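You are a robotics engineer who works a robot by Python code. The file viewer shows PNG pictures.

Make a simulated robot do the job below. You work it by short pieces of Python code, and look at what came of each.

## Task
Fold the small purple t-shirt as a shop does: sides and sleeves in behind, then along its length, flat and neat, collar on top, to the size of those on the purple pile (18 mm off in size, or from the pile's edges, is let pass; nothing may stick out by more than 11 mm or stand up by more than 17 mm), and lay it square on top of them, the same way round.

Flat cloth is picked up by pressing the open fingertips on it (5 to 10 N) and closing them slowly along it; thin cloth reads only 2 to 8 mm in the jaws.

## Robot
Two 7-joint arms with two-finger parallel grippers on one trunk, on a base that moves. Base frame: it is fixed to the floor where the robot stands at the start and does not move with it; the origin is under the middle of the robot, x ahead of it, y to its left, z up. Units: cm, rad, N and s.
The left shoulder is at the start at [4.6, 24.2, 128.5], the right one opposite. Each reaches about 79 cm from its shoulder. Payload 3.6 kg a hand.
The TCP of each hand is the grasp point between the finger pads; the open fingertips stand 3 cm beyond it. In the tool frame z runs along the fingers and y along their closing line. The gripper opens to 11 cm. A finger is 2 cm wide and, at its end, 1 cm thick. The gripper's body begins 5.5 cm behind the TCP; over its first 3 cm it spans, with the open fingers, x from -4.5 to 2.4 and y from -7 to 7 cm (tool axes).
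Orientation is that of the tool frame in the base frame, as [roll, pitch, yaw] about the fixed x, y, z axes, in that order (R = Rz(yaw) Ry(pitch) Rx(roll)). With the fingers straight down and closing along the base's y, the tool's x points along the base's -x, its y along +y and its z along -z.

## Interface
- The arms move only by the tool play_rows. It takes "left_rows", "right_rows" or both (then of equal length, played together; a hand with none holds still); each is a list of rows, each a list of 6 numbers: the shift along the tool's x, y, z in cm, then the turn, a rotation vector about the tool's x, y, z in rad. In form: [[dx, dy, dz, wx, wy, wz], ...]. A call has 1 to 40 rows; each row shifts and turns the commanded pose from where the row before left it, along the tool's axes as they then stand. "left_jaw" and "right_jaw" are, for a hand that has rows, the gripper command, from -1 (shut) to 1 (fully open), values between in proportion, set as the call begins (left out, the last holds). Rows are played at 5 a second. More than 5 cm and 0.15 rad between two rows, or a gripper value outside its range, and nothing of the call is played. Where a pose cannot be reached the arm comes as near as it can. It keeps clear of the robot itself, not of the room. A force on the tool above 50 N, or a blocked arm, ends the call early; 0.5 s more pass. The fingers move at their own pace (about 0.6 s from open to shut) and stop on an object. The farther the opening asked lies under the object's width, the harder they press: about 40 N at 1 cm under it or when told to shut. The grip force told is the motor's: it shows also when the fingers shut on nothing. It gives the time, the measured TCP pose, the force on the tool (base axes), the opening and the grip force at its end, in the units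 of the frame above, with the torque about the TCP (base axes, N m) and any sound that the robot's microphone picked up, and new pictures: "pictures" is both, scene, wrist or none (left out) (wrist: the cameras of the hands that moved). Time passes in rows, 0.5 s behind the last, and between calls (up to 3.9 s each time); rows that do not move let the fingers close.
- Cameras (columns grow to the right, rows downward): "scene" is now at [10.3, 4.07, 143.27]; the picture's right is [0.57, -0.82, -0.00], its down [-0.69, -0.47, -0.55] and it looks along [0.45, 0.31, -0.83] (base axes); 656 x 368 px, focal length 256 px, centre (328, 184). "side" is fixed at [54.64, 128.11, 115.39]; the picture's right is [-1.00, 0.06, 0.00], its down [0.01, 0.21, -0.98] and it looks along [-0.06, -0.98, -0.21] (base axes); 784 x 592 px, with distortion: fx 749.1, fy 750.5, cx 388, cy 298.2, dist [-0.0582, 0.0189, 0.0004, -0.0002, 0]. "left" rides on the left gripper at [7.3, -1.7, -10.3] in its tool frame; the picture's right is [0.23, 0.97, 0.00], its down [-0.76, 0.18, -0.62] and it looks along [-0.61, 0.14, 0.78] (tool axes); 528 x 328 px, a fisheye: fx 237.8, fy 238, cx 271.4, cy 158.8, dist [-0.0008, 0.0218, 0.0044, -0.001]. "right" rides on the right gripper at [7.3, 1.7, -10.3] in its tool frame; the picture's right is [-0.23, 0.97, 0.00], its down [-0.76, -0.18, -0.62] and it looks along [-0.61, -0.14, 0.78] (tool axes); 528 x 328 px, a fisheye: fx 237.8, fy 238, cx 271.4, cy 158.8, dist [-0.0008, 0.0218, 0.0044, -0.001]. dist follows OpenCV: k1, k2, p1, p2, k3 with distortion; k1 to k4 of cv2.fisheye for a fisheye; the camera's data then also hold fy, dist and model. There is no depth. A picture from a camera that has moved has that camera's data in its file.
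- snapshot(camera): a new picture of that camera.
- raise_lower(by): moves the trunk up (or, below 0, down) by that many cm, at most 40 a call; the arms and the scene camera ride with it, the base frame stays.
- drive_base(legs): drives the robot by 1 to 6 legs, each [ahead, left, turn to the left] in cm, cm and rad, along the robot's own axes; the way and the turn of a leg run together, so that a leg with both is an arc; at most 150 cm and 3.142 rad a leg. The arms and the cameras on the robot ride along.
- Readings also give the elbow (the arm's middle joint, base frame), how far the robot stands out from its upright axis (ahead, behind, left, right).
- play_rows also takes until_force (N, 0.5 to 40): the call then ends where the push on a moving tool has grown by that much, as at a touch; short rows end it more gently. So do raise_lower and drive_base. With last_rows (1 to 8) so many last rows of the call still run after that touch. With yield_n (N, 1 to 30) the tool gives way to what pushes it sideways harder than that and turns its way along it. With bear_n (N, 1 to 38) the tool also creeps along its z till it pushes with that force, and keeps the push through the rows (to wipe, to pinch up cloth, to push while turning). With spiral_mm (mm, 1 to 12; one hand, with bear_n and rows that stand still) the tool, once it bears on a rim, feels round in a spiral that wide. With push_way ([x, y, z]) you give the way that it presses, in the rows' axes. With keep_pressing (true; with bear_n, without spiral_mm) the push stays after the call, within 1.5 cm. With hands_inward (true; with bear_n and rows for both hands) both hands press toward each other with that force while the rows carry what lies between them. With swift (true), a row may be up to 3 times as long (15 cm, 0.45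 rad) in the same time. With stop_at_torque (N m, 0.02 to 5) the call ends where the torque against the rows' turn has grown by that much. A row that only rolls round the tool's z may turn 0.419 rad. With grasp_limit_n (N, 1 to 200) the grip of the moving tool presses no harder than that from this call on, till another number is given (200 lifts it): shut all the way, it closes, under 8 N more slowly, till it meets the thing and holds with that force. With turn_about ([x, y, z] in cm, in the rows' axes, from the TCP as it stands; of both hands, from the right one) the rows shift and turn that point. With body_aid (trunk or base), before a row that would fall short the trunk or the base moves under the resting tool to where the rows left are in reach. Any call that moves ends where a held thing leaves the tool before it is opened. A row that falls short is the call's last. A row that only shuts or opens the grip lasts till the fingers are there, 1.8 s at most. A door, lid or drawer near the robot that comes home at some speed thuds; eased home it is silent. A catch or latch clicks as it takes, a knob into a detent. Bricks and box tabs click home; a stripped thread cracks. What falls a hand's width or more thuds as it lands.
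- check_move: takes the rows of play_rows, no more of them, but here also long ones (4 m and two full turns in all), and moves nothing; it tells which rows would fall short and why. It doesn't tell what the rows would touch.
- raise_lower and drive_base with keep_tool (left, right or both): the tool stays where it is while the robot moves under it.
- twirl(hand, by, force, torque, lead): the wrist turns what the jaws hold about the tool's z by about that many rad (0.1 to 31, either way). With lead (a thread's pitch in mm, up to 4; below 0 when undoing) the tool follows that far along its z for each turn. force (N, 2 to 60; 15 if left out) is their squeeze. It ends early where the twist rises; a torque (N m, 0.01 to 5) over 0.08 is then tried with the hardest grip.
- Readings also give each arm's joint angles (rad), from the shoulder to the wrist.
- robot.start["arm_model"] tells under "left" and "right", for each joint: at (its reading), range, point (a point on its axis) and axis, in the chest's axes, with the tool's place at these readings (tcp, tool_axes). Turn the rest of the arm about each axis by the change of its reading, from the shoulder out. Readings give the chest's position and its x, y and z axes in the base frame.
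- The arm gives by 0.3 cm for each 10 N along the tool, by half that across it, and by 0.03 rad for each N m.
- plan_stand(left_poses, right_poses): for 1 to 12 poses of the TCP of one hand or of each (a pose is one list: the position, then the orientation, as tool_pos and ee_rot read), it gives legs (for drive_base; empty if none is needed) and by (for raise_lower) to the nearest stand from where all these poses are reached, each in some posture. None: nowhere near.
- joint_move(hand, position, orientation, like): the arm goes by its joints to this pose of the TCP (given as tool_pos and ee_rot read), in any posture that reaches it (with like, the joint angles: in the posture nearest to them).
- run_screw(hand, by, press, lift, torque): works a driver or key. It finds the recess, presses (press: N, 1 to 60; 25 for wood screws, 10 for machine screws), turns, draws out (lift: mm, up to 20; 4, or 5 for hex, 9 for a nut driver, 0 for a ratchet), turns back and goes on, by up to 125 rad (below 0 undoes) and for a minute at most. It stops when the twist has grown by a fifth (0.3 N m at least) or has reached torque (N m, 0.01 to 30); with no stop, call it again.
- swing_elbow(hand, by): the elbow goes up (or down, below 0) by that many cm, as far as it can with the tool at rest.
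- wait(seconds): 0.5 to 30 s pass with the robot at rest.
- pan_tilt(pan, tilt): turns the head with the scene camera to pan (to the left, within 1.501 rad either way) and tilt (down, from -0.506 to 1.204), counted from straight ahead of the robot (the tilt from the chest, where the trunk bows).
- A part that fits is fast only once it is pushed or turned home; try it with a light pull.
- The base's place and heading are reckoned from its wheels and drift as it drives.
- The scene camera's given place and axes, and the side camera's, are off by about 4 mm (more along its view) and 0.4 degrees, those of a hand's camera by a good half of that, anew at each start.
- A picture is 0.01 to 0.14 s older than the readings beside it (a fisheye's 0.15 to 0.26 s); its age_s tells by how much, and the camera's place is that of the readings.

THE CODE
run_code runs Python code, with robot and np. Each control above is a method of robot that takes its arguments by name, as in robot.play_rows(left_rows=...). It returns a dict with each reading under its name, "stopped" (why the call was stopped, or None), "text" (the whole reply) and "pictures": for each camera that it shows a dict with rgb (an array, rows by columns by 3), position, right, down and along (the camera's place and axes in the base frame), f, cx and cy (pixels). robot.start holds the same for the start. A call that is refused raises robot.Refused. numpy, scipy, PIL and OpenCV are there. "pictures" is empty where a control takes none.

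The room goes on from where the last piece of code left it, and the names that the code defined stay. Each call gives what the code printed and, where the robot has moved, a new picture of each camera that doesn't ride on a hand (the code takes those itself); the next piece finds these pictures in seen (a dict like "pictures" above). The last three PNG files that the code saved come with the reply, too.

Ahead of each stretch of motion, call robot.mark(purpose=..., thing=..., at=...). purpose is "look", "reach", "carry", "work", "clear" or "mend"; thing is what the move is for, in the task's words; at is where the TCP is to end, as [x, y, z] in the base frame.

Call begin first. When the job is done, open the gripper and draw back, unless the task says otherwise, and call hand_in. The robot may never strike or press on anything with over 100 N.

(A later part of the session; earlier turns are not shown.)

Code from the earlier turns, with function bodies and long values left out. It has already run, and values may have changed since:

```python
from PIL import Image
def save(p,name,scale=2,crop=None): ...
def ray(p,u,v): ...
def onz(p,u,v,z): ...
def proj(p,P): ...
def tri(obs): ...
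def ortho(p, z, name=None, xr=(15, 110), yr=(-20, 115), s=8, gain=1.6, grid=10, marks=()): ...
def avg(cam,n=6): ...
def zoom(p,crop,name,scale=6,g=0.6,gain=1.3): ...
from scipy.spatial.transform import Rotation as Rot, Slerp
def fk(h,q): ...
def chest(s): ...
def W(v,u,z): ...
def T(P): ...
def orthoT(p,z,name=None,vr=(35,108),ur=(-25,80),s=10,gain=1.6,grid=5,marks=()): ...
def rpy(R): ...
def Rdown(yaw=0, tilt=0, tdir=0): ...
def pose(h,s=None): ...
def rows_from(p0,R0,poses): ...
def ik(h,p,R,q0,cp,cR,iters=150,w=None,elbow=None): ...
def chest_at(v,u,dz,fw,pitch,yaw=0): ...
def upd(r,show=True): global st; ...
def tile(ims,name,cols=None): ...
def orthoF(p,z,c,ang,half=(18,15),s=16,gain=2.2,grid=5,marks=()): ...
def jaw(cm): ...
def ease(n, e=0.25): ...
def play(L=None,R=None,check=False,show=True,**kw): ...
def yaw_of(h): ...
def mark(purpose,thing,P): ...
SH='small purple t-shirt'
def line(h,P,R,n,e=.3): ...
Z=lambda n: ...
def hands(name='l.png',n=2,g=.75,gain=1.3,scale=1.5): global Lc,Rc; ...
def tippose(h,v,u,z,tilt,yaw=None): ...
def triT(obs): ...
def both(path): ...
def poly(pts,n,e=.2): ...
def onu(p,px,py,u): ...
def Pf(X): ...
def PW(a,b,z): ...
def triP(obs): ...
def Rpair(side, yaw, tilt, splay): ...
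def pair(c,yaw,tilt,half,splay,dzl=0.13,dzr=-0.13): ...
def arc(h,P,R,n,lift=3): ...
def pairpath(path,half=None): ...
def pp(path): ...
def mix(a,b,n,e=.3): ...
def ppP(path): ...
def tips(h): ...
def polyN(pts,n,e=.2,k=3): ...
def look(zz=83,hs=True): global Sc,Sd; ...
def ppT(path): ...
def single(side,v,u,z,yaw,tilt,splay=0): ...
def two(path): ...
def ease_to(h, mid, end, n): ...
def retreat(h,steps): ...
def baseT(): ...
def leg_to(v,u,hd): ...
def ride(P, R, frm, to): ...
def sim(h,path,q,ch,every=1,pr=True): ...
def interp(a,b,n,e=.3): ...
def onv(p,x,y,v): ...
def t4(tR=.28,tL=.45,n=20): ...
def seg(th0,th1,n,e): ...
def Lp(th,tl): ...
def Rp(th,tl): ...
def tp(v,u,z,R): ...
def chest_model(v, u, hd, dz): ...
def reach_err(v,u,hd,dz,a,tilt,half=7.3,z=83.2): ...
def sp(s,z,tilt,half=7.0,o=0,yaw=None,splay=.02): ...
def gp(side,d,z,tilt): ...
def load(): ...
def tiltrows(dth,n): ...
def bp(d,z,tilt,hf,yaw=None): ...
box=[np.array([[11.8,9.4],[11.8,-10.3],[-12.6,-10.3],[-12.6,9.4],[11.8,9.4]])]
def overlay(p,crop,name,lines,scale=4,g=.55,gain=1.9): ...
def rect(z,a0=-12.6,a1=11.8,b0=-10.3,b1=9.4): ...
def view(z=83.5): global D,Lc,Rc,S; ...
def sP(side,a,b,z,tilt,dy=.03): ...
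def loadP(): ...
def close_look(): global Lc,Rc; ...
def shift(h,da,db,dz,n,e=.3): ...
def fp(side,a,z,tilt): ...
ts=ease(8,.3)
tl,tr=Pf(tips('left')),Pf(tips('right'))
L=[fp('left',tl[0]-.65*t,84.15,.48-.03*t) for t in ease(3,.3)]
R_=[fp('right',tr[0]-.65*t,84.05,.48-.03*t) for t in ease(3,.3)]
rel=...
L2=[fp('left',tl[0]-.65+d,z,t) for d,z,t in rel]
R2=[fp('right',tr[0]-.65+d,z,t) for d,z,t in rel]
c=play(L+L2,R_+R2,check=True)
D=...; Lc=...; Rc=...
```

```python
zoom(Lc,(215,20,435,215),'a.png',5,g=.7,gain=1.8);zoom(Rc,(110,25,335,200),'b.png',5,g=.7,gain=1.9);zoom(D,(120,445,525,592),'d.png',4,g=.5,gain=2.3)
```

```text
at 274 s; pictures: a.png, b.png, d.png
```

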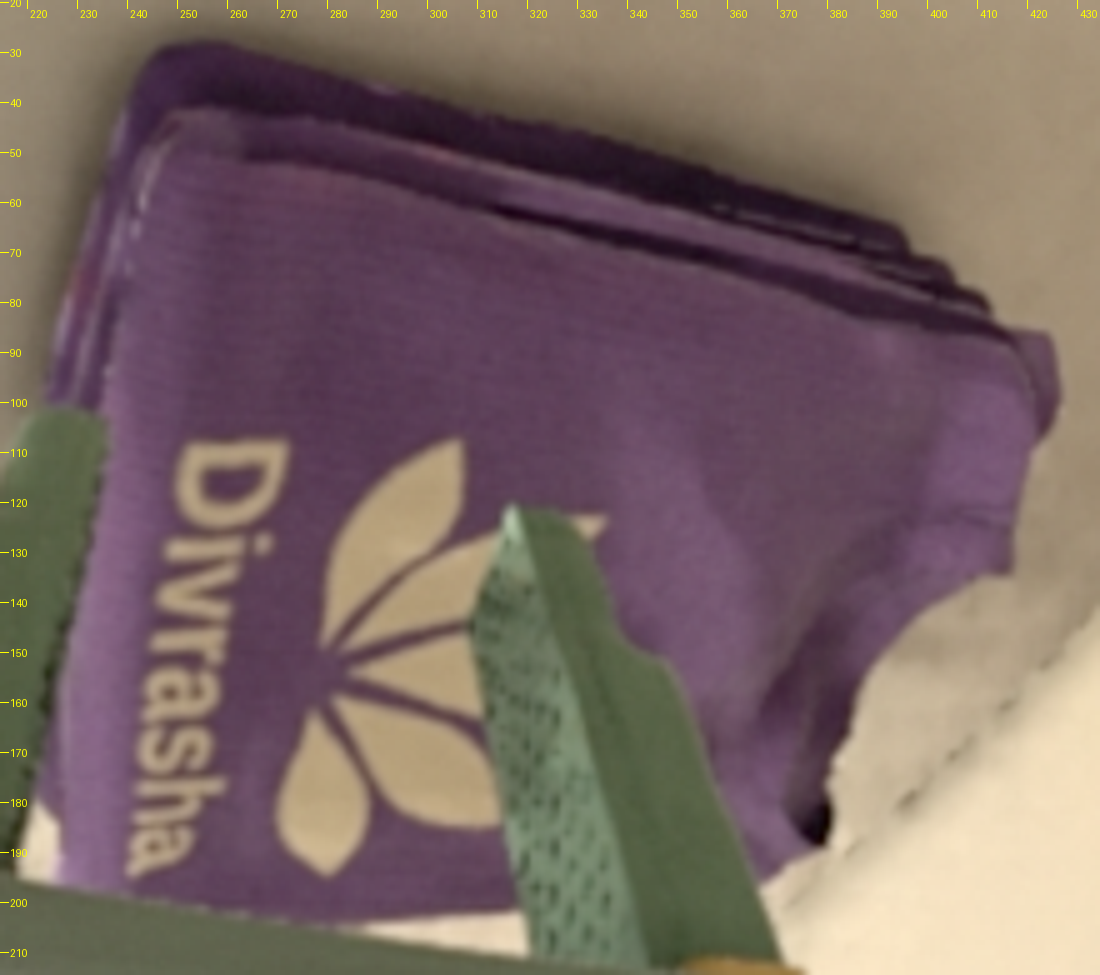

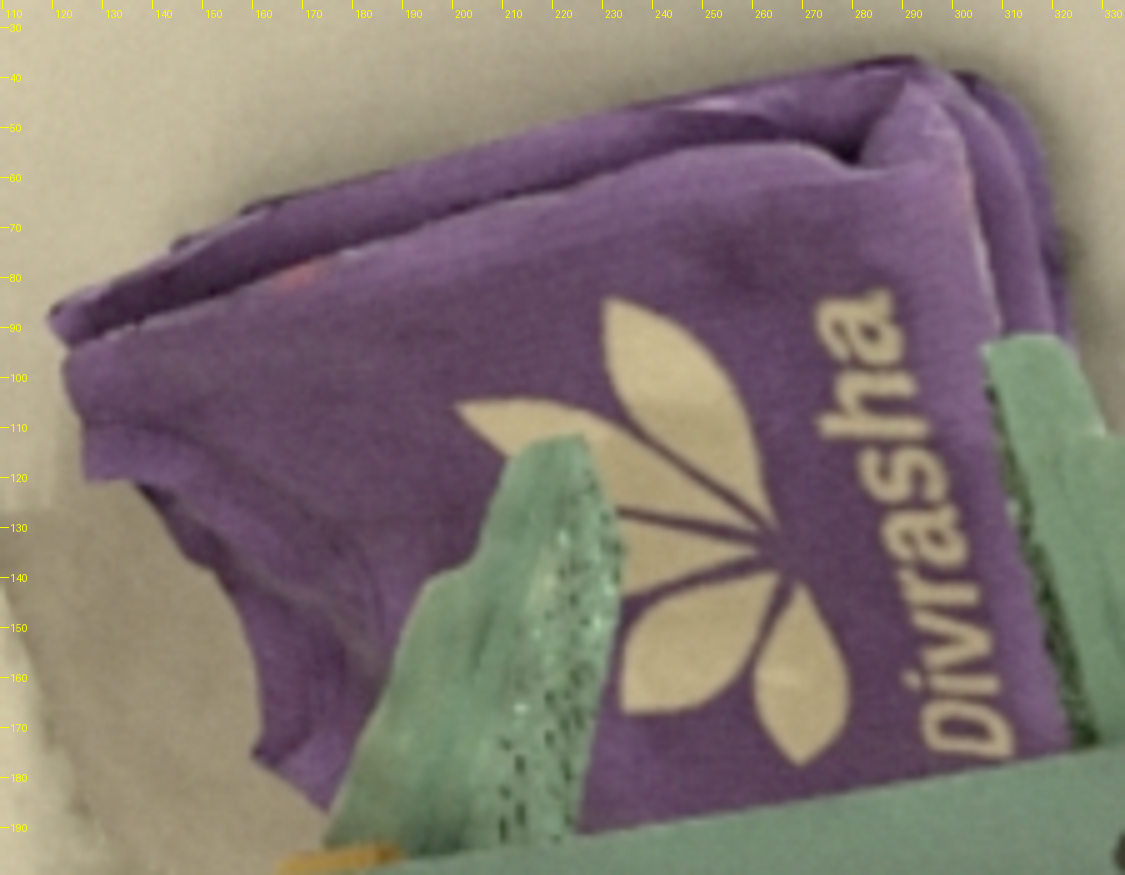

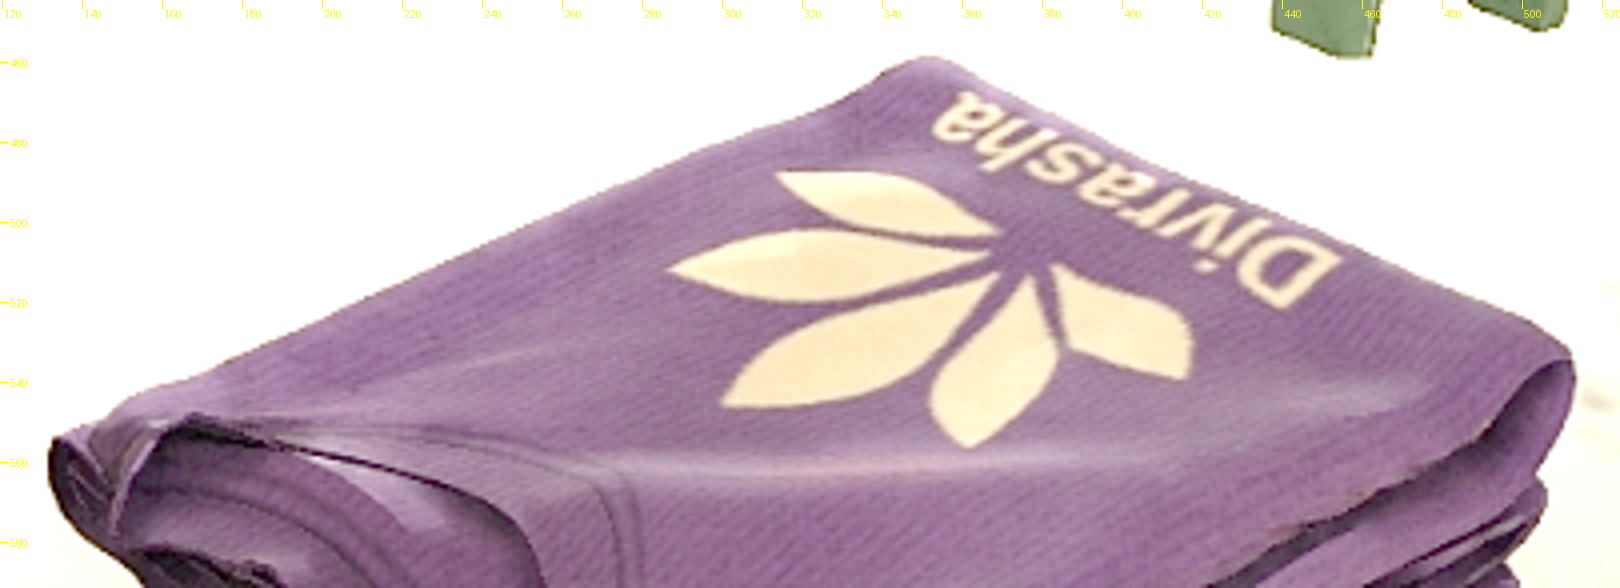

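```python
pts={'petal LL tip':[(Lc,306.5,107.5),(Rc,269.5,177),(D,416,539)],
'petal L tip':[(Lc,335.5,123),(Rc,234,166.5),(D,361.5,556)],
'petal RR tip':[(Lc,279.5,195),(Rc,230.7,84.3),(D,313.5,487.3)],
'petal R tip':[(Rc,200.5,105.5),(D,286.5,512)],
'petal centre base':[(Lc,283.5,153.5),(Rc,261,134.5),(D,369,512.5)],
'D top':[(Lc,272,107.7),(Rc,295,175),(D,441,521)],
'D bottom':[(Lc,251,108),(Rc,311.5,175.5),(D,454.5,509)],
'i dot':[(Lc,267,128.7),(Rc,291.5,161),(D,420,510.7)],
'a end':[(Lc,240.5,194.5),(Rc,287,82.5),(D,359.5,467.5)],
'fold L top':[(Lc,247.5,48),(D,511,534)],
'fold R top':[(Rc,294,50),(D,351,459)],
'neck L':[(Lc,417,134.5),(Rc,160,175.5)],
'neck R':[(Rc,126.5,120),(D,149,575)],'neck R top':[(Rc,136,120.5),(D,167,548)],
'hem R':[(Rc,119.5,88),(D,132,556)]}
for k,o in pts.items():print(k,*triP(o), '| L+D' ,triP([o[0],o[-1]])[0] if len(o)==3 else '')
for z in(83,83.5,84,84.5,85):print(z,'hem L',Pf(onz(Lc,423.5,86.5,z)).round(1),'sh L',Pf(onz(Lc,417,90,z)).round(1),'sh R',Pf(onz(Rc,122.5,97,z)).round(1))
```

```text
petal LL tip [-5.62  4.1  84.53] [0.56, 0.57, 0.23] | L+D [-5.27  4.42 85.01]
petal L tip [-1.38  2.54 84.12] [0.51, 0.55, 0.27] | L+D [-1.09  2.82 84.55]
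petal RR tip [-5.13 -8.18 84.82] [0.37, 0.41, 0.12] | L+D [-4.87 -7.89 85.1 ]
petal R tip [-1.23 -6.68 84.5 ] [0.2, 0.2] | L+D 
petal centre base [-6.21 -1.96 84.28] [0.45, 0.47, 0.22] | L+D [-5.89 -1.65 84.64]
D top [-8.94  3.68 84.67] [0.44, 0.41, 0.21] | L+D [-8.63  3.99 85.08]
D bottom [-10.89   3.51  84.95] [0.41, 0.37, 0.25] | L+D [-10.57   3.79  85.31]
i dot [-8.91  1.4  84.77] [0.42, 0.42, 0.19] | L+D [-8.6   1.67 85.1 ]
a end [-10.29  -7.72  85.24] [0.39, 0.45, 0.15] | L+D [-9.95 -7.45 85.48]
fold L top [-11.71   8.9   84.65] [0.26, 0.26] | L+D 
fold R top [-11.68 -10.43  84.89] [0.18, 0.18] | L+D 
neck L [11.54  3.38 84.54] [0.64, 0.64] | L+D 
neck R [11.35 -6.67 83.94] [0.16, 0.16] | L+D 
neck R top [ 9.14 -6.9  84.88] [0.73, 0.73] | L+D 
hem R [ 10.58 -10.98  83.18] [0.3, 0.3] | L+D 
83 hem L [10.8  9.5 83. ] sh L [ 9.9  8.7 83. ] sh R [10.7 -9.5 83. ]
83.5 hem L [10.2  9.6 83.5] sh L [ 9.3  8.8 83.5] sh R [10.1 -9.7 83.5]
84 hem L [ 9.6  9.7 84. ] sh L [ 8.7  8.9 84. ] sh R [ 9.5 -9.8 84. ]
84.5 hem L [ 9.   9.8 84.5] sh L [ 8.1  9.1 84.5] sh R [ 8.9 -9.9 84.5]
85 hem L [ 8.3  9.9 85. ] sh L [ 7.6  9.2 85. ] sh R [  8.3 -10.   85. ]
at 274 s; pictures: none, as the robot has not moved
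```

```python
gL=sP('left',7.0,6.9,86.5,.22);gR=sP('right',7.5,-8.2,86.5,.22)
mark('reach',SH,sP('left',7.0,6.9,83.6,.22)[0])
L=arc('left',*gL,9);R_=arc('right',*gR,9)
play(L,R_,left_jaw=-1,right_jaw=-1,show=False);loadP()
close_look()
tile([orthoF(p,z,(56,76),0.7,half=(17,14),gain=g,marks=box) for p,g,z in((Lc,2.5,83.7),(Rc,2.6,83.7))],'o1.png')
```

```text
left tips [ 7.02  6.96 86.49] F [-1.2, 0.0, 1.7] gap 1.66 0.0
right tips [ 7.58 -8.23 86.37] F [-1.4, -0.4, -1.1] gap 1.68 0.1
at 277 s; pictures: scene, side, a.png, b.png, o1.png
```

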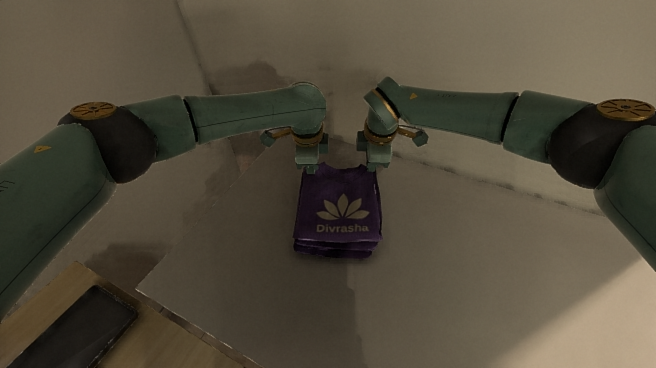

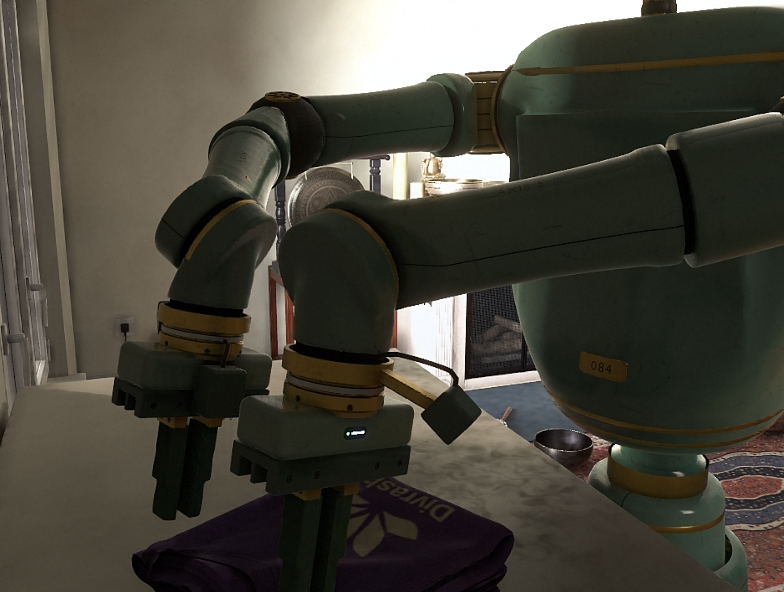

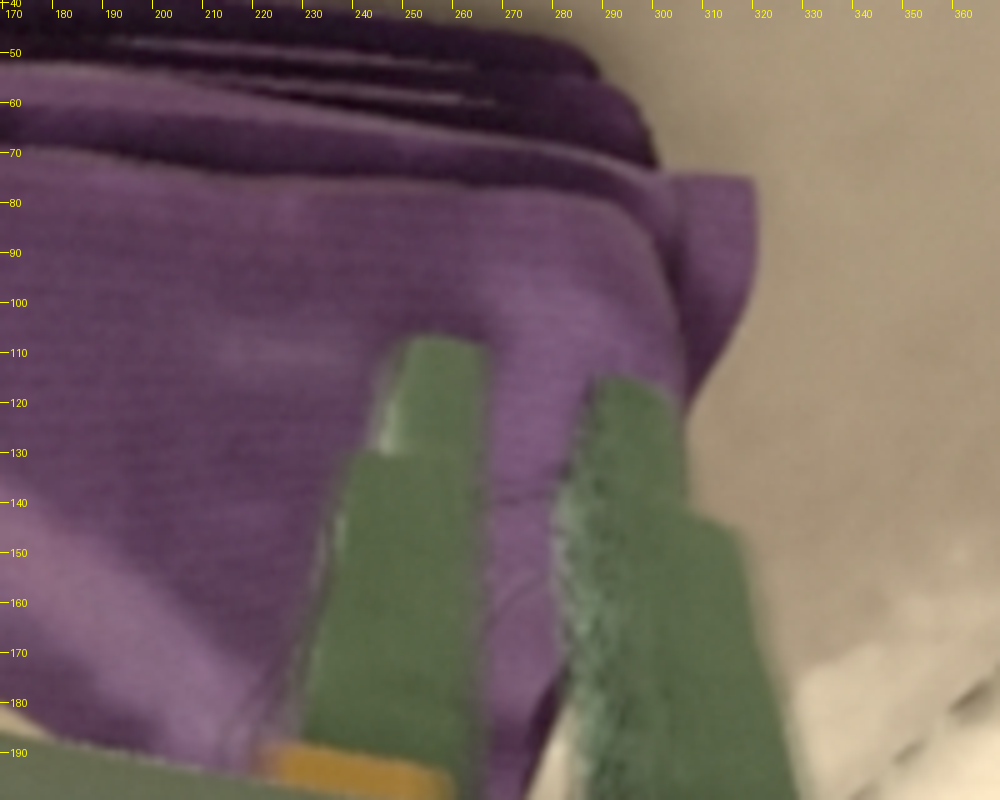

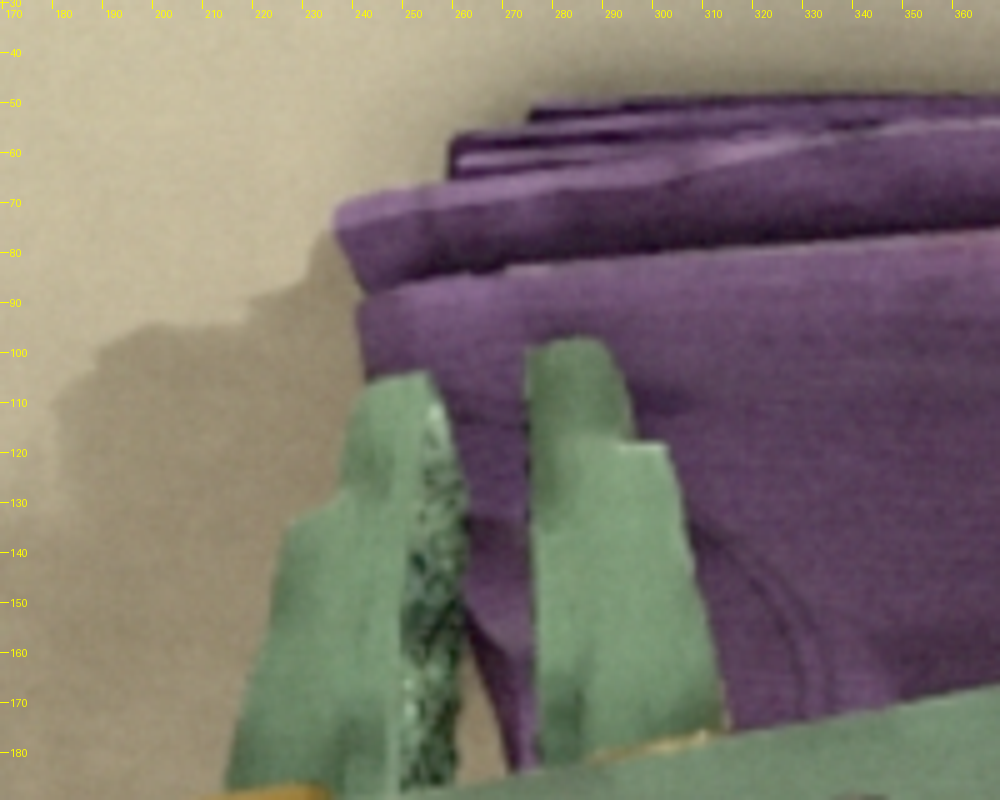

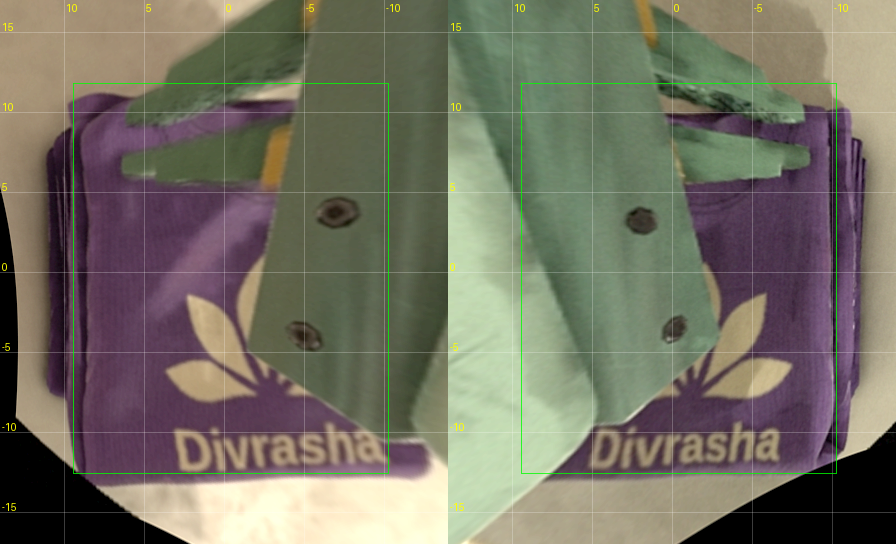

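```python
loadP()
```

```text
left tips [ 7.02  6.96 86.49] F [-1.2, 0.0, 1.7] gap 1.66 0.0
right tips [ 7.58 -8.23 86.37] F [-1.4, -0.4, -1.1] gap 1.68 0.1
at 277 s; pictures: none, as the robot has not moved
```

```python
view(84)
```

```text
at 277 s; pictures: d.png, o1.png, l.png
```

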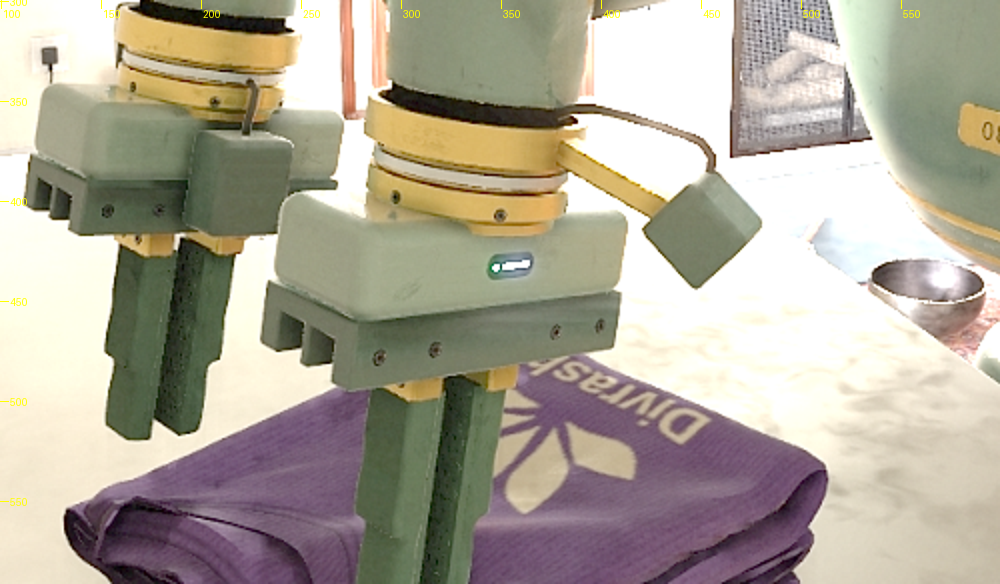

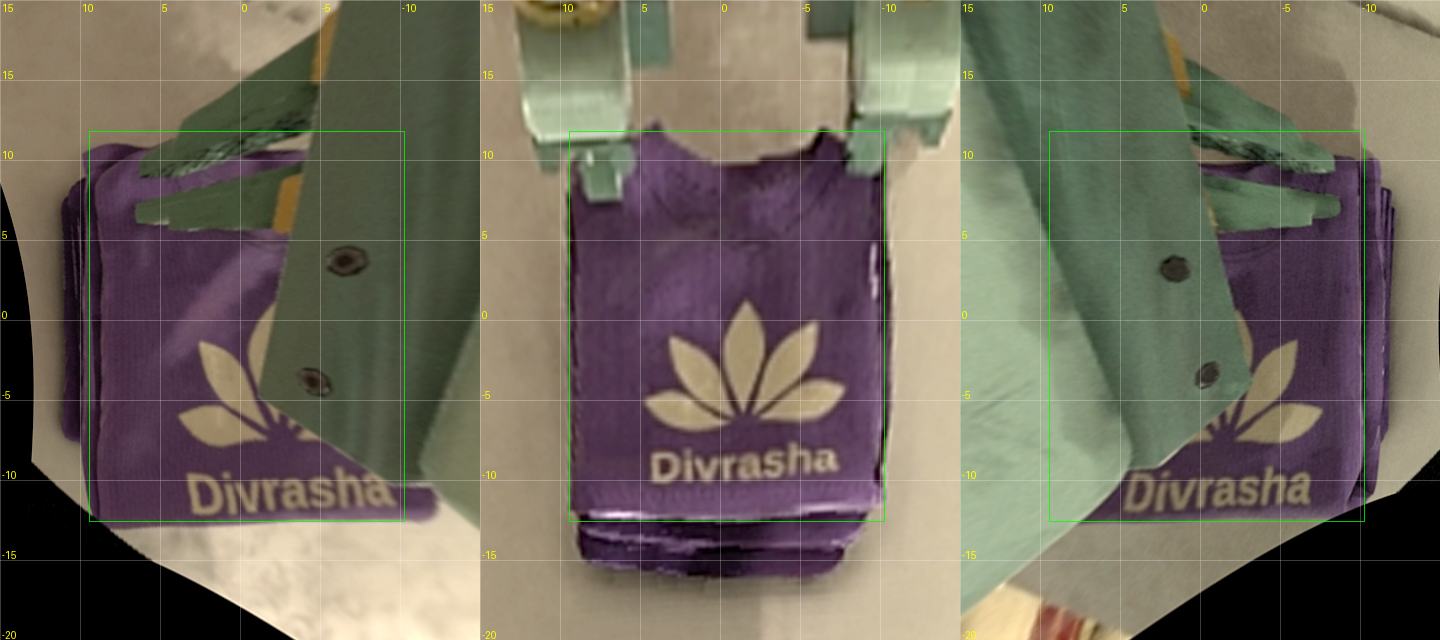

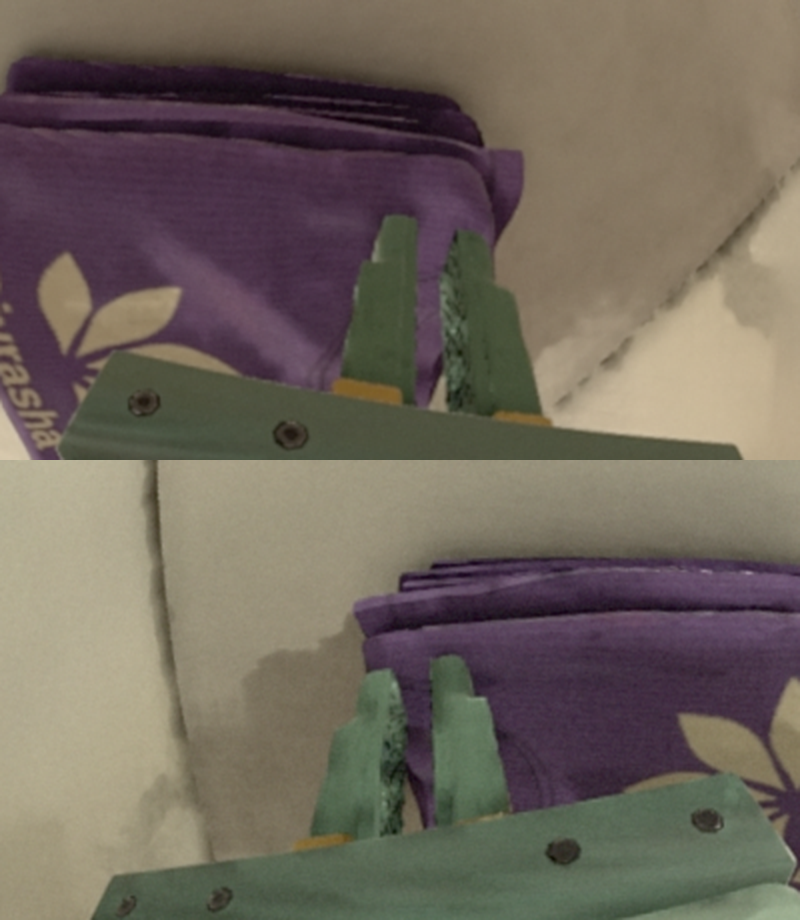

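```python
PL,RL=sP('left',7.0,6.96,83.55,.22);PR,RR=sP('right',7.58,-8.23,83.15,.22)
mark('work',SH,PL)
L=line('left',PL,RL,8);R=line('right',PR,RR,8)
L=L+[L[-1]]*2;R=R+[R[-1]]*2
r=play(L,R,show=False,left_jaw=-1,right_jaw=-1,grasp_limit_n=200)
print(r['stopped']);loadP();close_look()
```

```text
None
left tips [ 7.03  6.91 83.69] F [-1.5, 0.2, 2.8] gap 0.0 29.6
right tips [ 7.54 -8.27 83.13] F [-1.7, -0.5, 1.1] gap 0.0 28.1
at 279 s; pictures: scene, side, a.png, b.png
```

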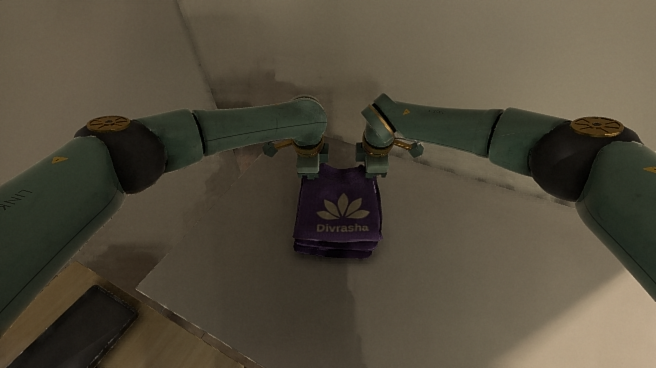

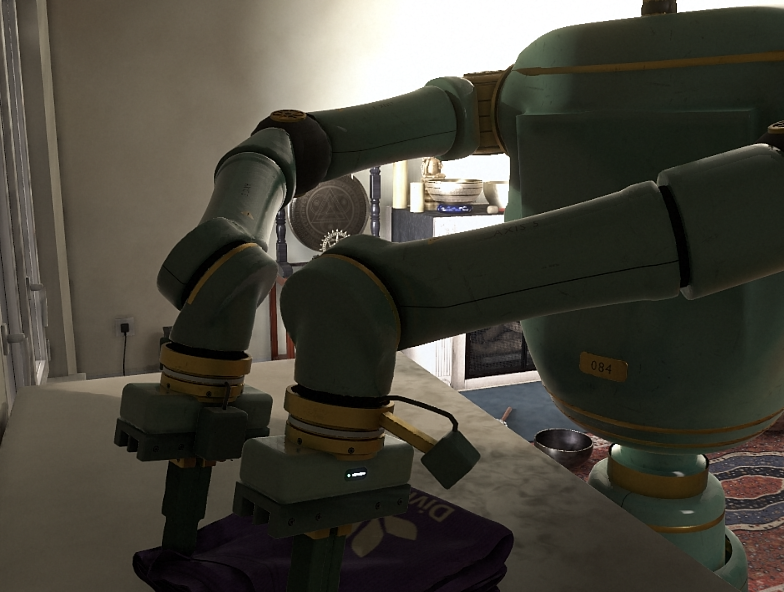

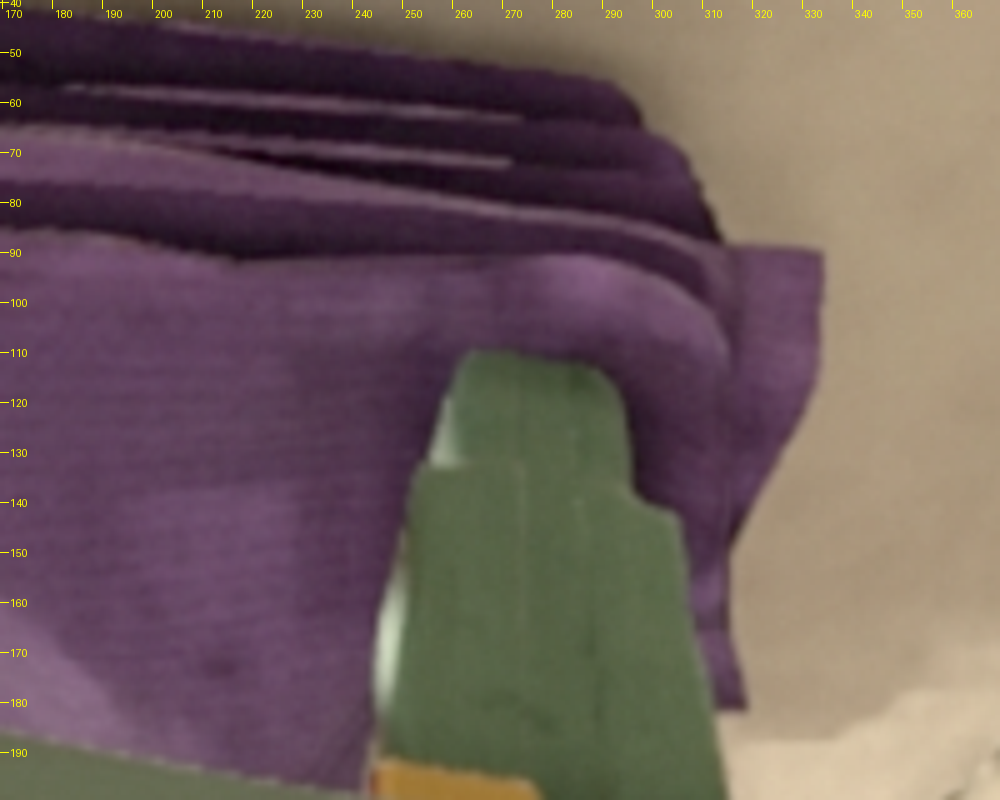

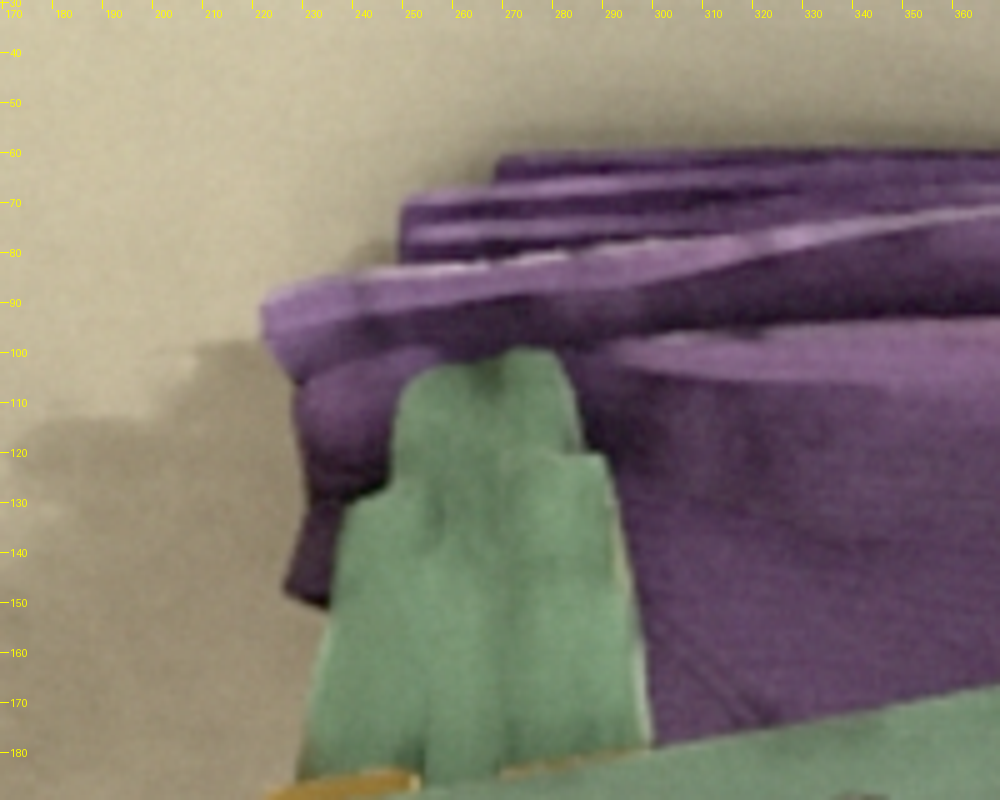

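```python
L=shift('left',1.25,.35,-.15,8);R=shift('right',.3,-.65,0,8)
mark('work',SH,L[-1][0])
r=play(L,R,show=False)
print(r['stopped']);loadP();close_look()
```

```text
None
left tips [ 8.11  7.21 83.59] F [-2.3, -1.2, 3.9] gap 0.0 30.0
right tips [ 7.72 -8.89 83.12] F [-2.4, -0.1, 0.9] gap 0.0 28.3
at 282 s; pictures: scene, side, a.png, b.png
```

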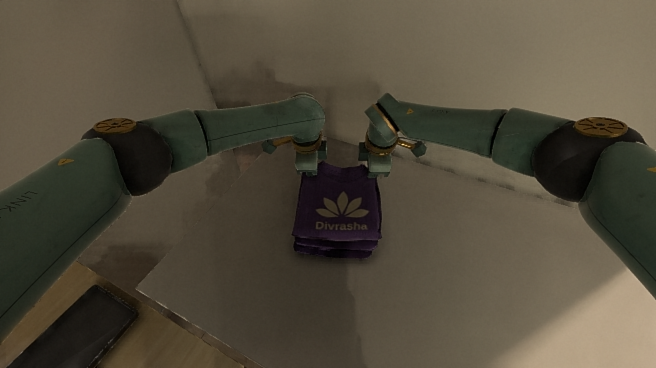

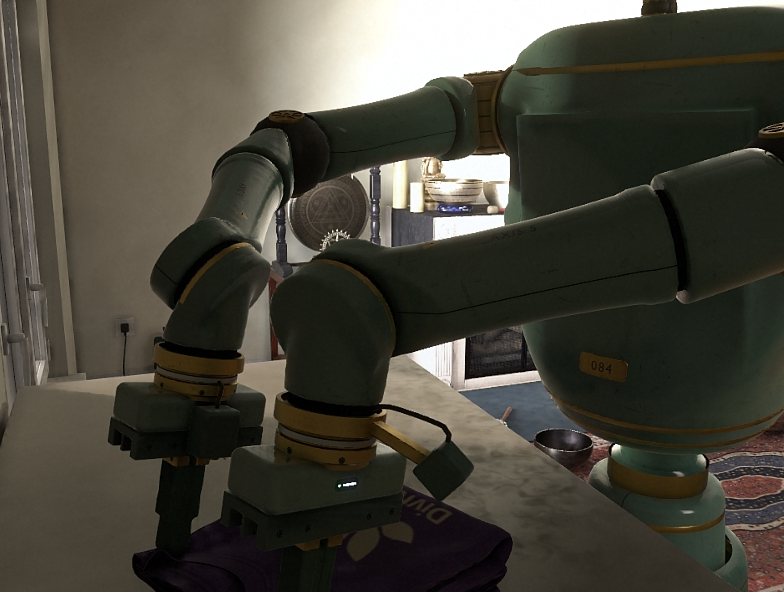

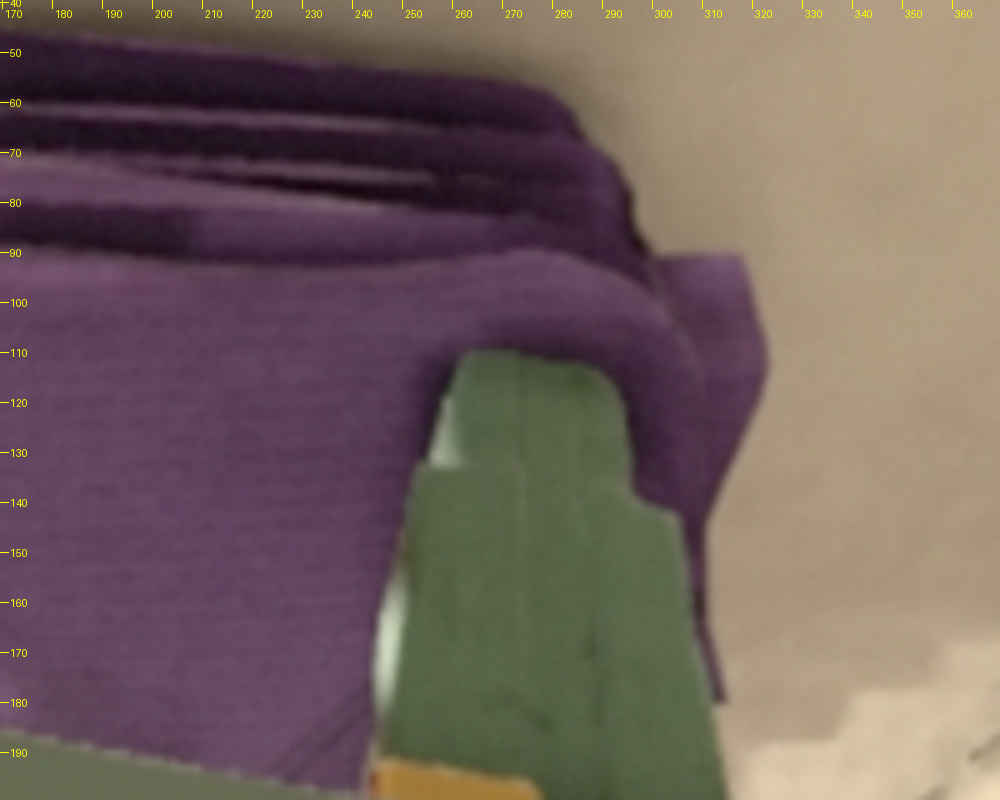

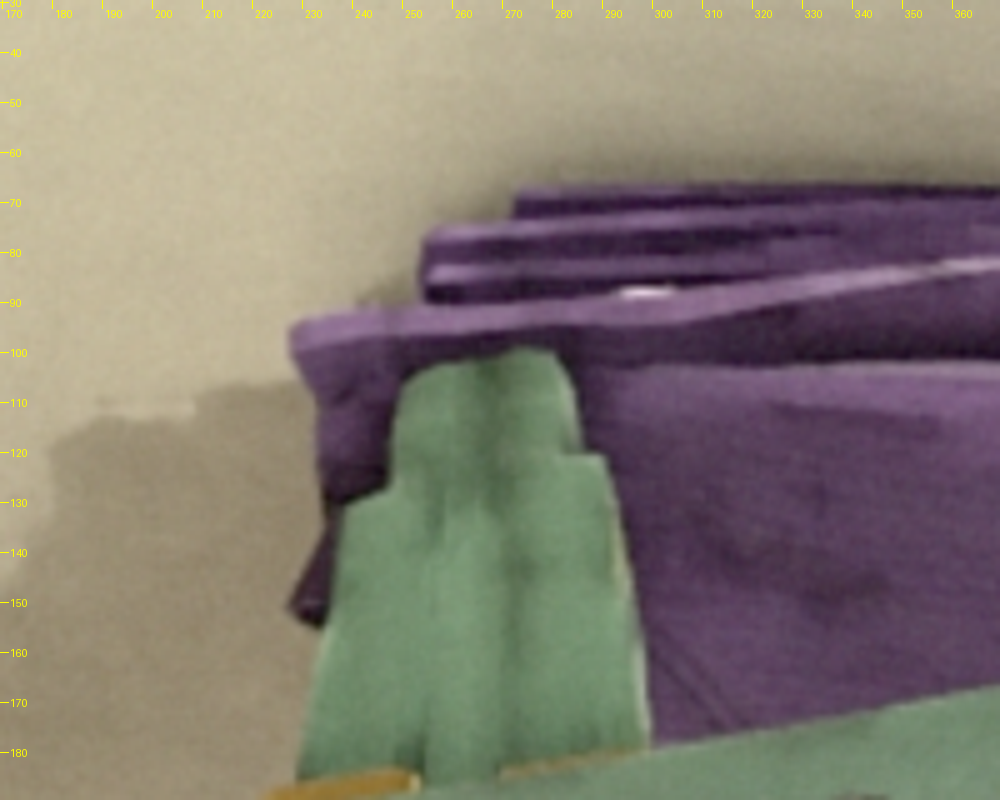

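```python
view(84)
for nm,(x,y) in dict(hemL=(318,90),hemL2=(323,112),shL=(309,115),shLc=(302,100),shLs=(278,89),tipL=(315,180)).items():
    print(nm,[Pf(onz(Lc,x,y,z)).round(2) for z in (83,84)])
for nm,(x,y) in dict(hemR=(228,96),shR=(234,108),tipR=(227,151),sideR=(340,102),sideH=(340,84)).items():
    print(nm,[Pf(onz(Rc,x,y,z)).round(2) for z in (83,84)])
```

```text
hemL [array([10.84,  9.74, 83.  ]), array([10.27, 10.1 , 84.  ])]
hemL2 [array([11.85,  8.21, 83.  ]), array([11.2 ,  8.69, 84.  ])]
shL [array([10.88,  7.8 , 83.  ]), array([10.31,  8.31, 84.  ])]
shLc [array([ 9.98,  8.82, 83.  ]), array([ 9.48,  9.25, 84.  ])]
shLs [array([ 8.17,  9.3 , 83.  ]), array([ 7.8 ,  9.69, 84.  ])]
tipL [array([13.9,  1.6, 83. ]), array([13.1 ,  2.58, 84.  ])]
hemR [array([ 10.3 , -10.94,  83.  ]), array([  9.76, -11.37,  84.  ])]
shR [array([ 10.14, -10.04,  83.  ]), array([  9.61, -10.53,  84.  ])]
tipR [array([11.83, -6.49, 83.  ]), array([11.17, -7.27, 84.  ])]
sideR [array([ 3.4 , -9.95, 83.  ]), array([  3.4 , -10.45,  84.  ])]
sideH [array([  3.33, -11.09,  83.  ]), array([  3.34, -11.5 ,  84.  ])]
at 282 s; pictures: d.png, o1.png, l.png
```

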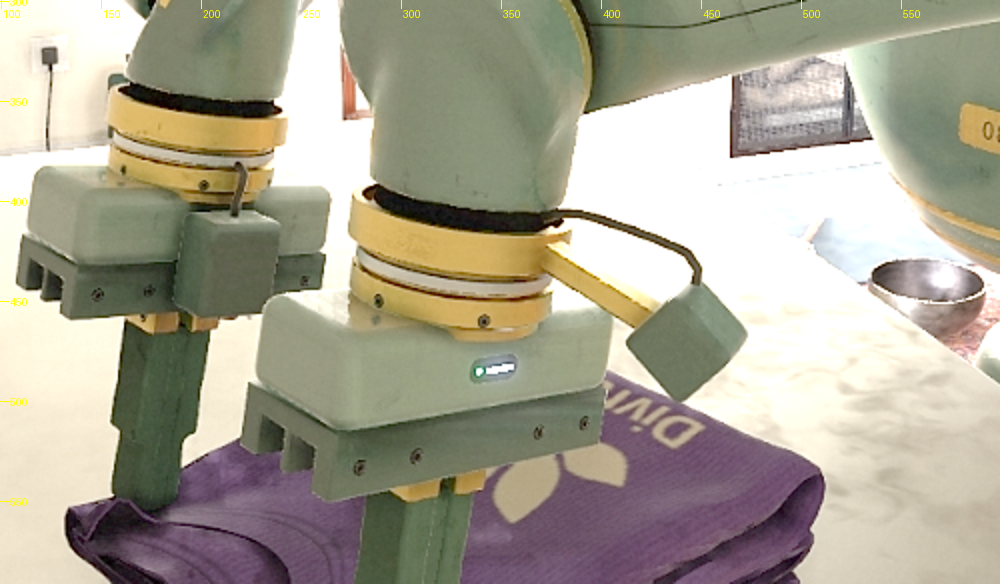

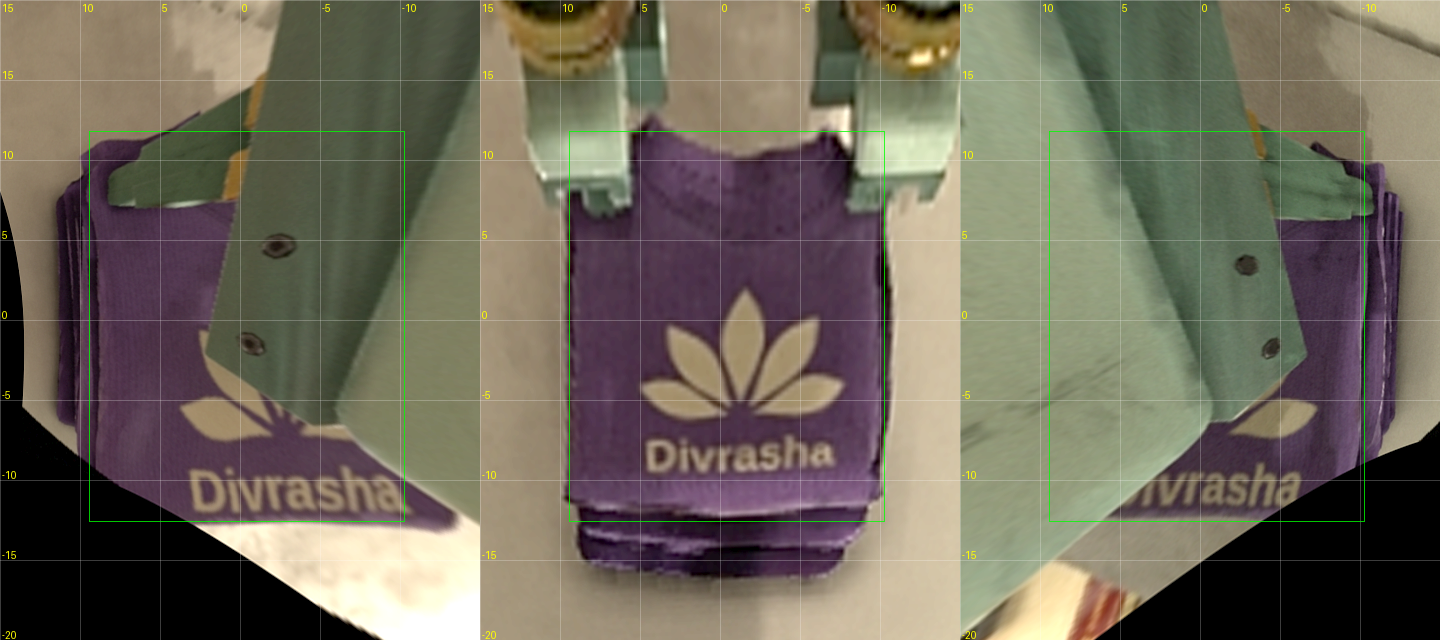

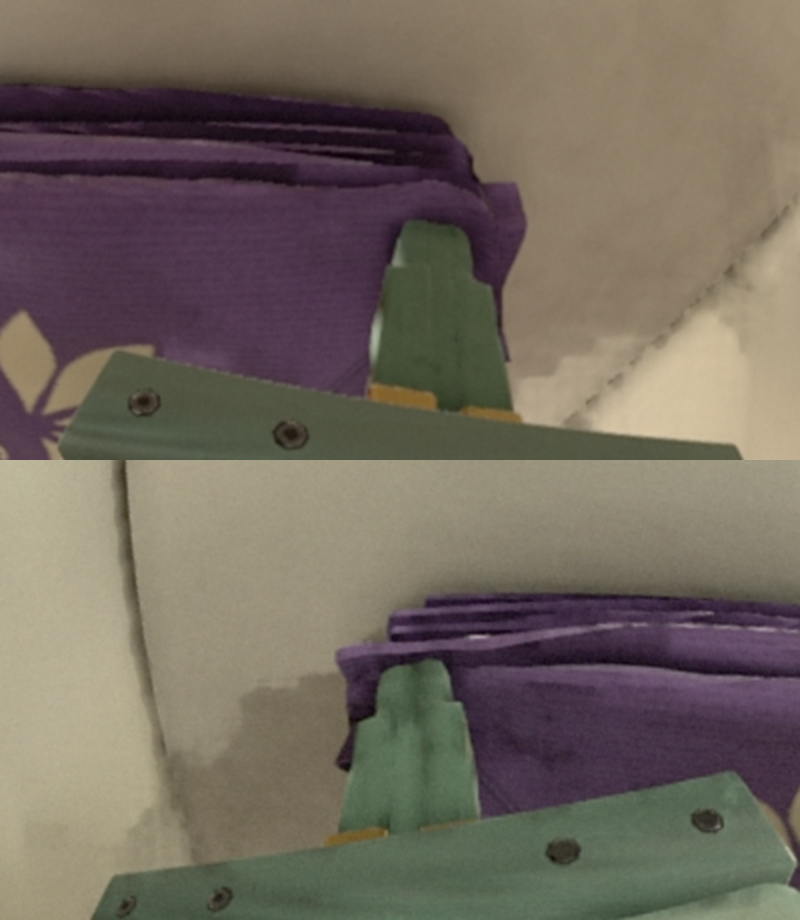

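```python
def path2(h,way,ns):
    p0,R0=pose(h);out=[]
    for (P,R),n in zip(way,ns):
        sl=Slerp([0,1],Rot.from_matrix([R0,R]))
        for t in np.linspace(0,1,n+1)[1:]:
            out.append((p0+(P-p0)*t,sl(t).as_matrix()))
        p0,R0=P,R
    return out
def lift_back(h,a1,b1,z1,tilt,n=14):
    p0,R0=pose(h);P,R=sP(h,a1,b1,z1,tilt);sl=Slerp([0,1],Rot.from_matrix([R0,R]));out=[]
    for t in np.linspace(0,1,n+1)[1:]:
        tz=min(1,t/.62);sz=tz*tz*(3-2*tz)
        tx=max(0,(t-.22)/.78);sx=tx*tx*(3-2*tx)
        p=p0+(P-p0)*sx;p[2]=p0[2]+(P[2]-p0[2])*sz
        out.append((p,sl(sx).as_matrix()))
    return out
L=lift_back('left',-9.5,7.0,90.5,.1);R=lift_back('right',-9.5,-8.0,90.5,.1)
play(L,R,check=True)
```

```text
check: every row is in reach
at 282 s; pictures: scene, side
```

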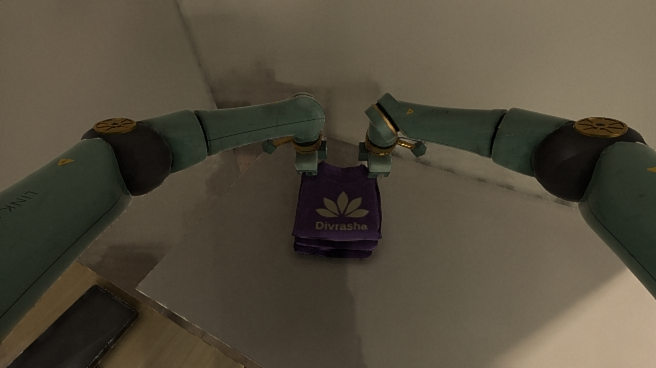

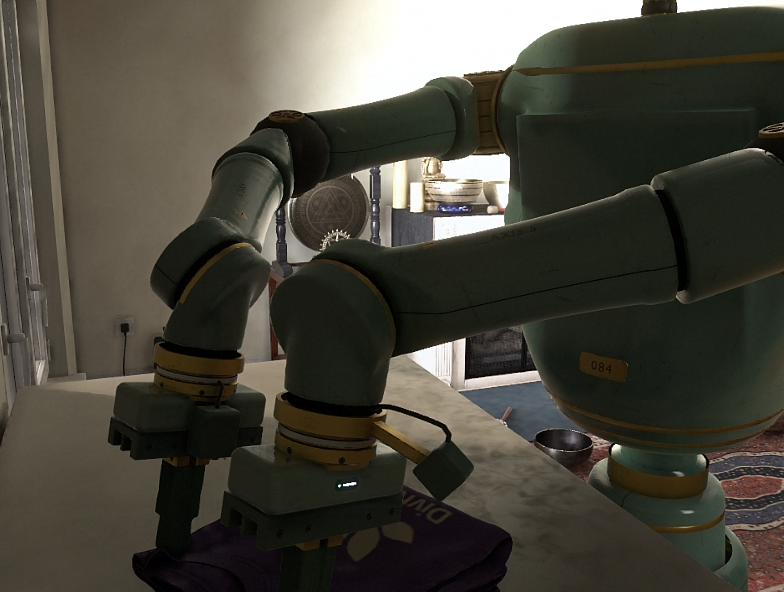

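```python
mark('clear',SH,L[-1][0])
r=play(L,R,show=False);print(r['stopped']);loadP();view(84.3)
```

```text
None
left tips [-9.39  7.01 90.47] F [-0.7, 0.2, 1.4] gap 0.0 29.7
right tips [-9.45 -7.95 90.24] F [-1.2, -0.1, -1.0] gap 0.0 28.5
at 286 s; pictures: scene, side, d.png, o1.png, l.png
```

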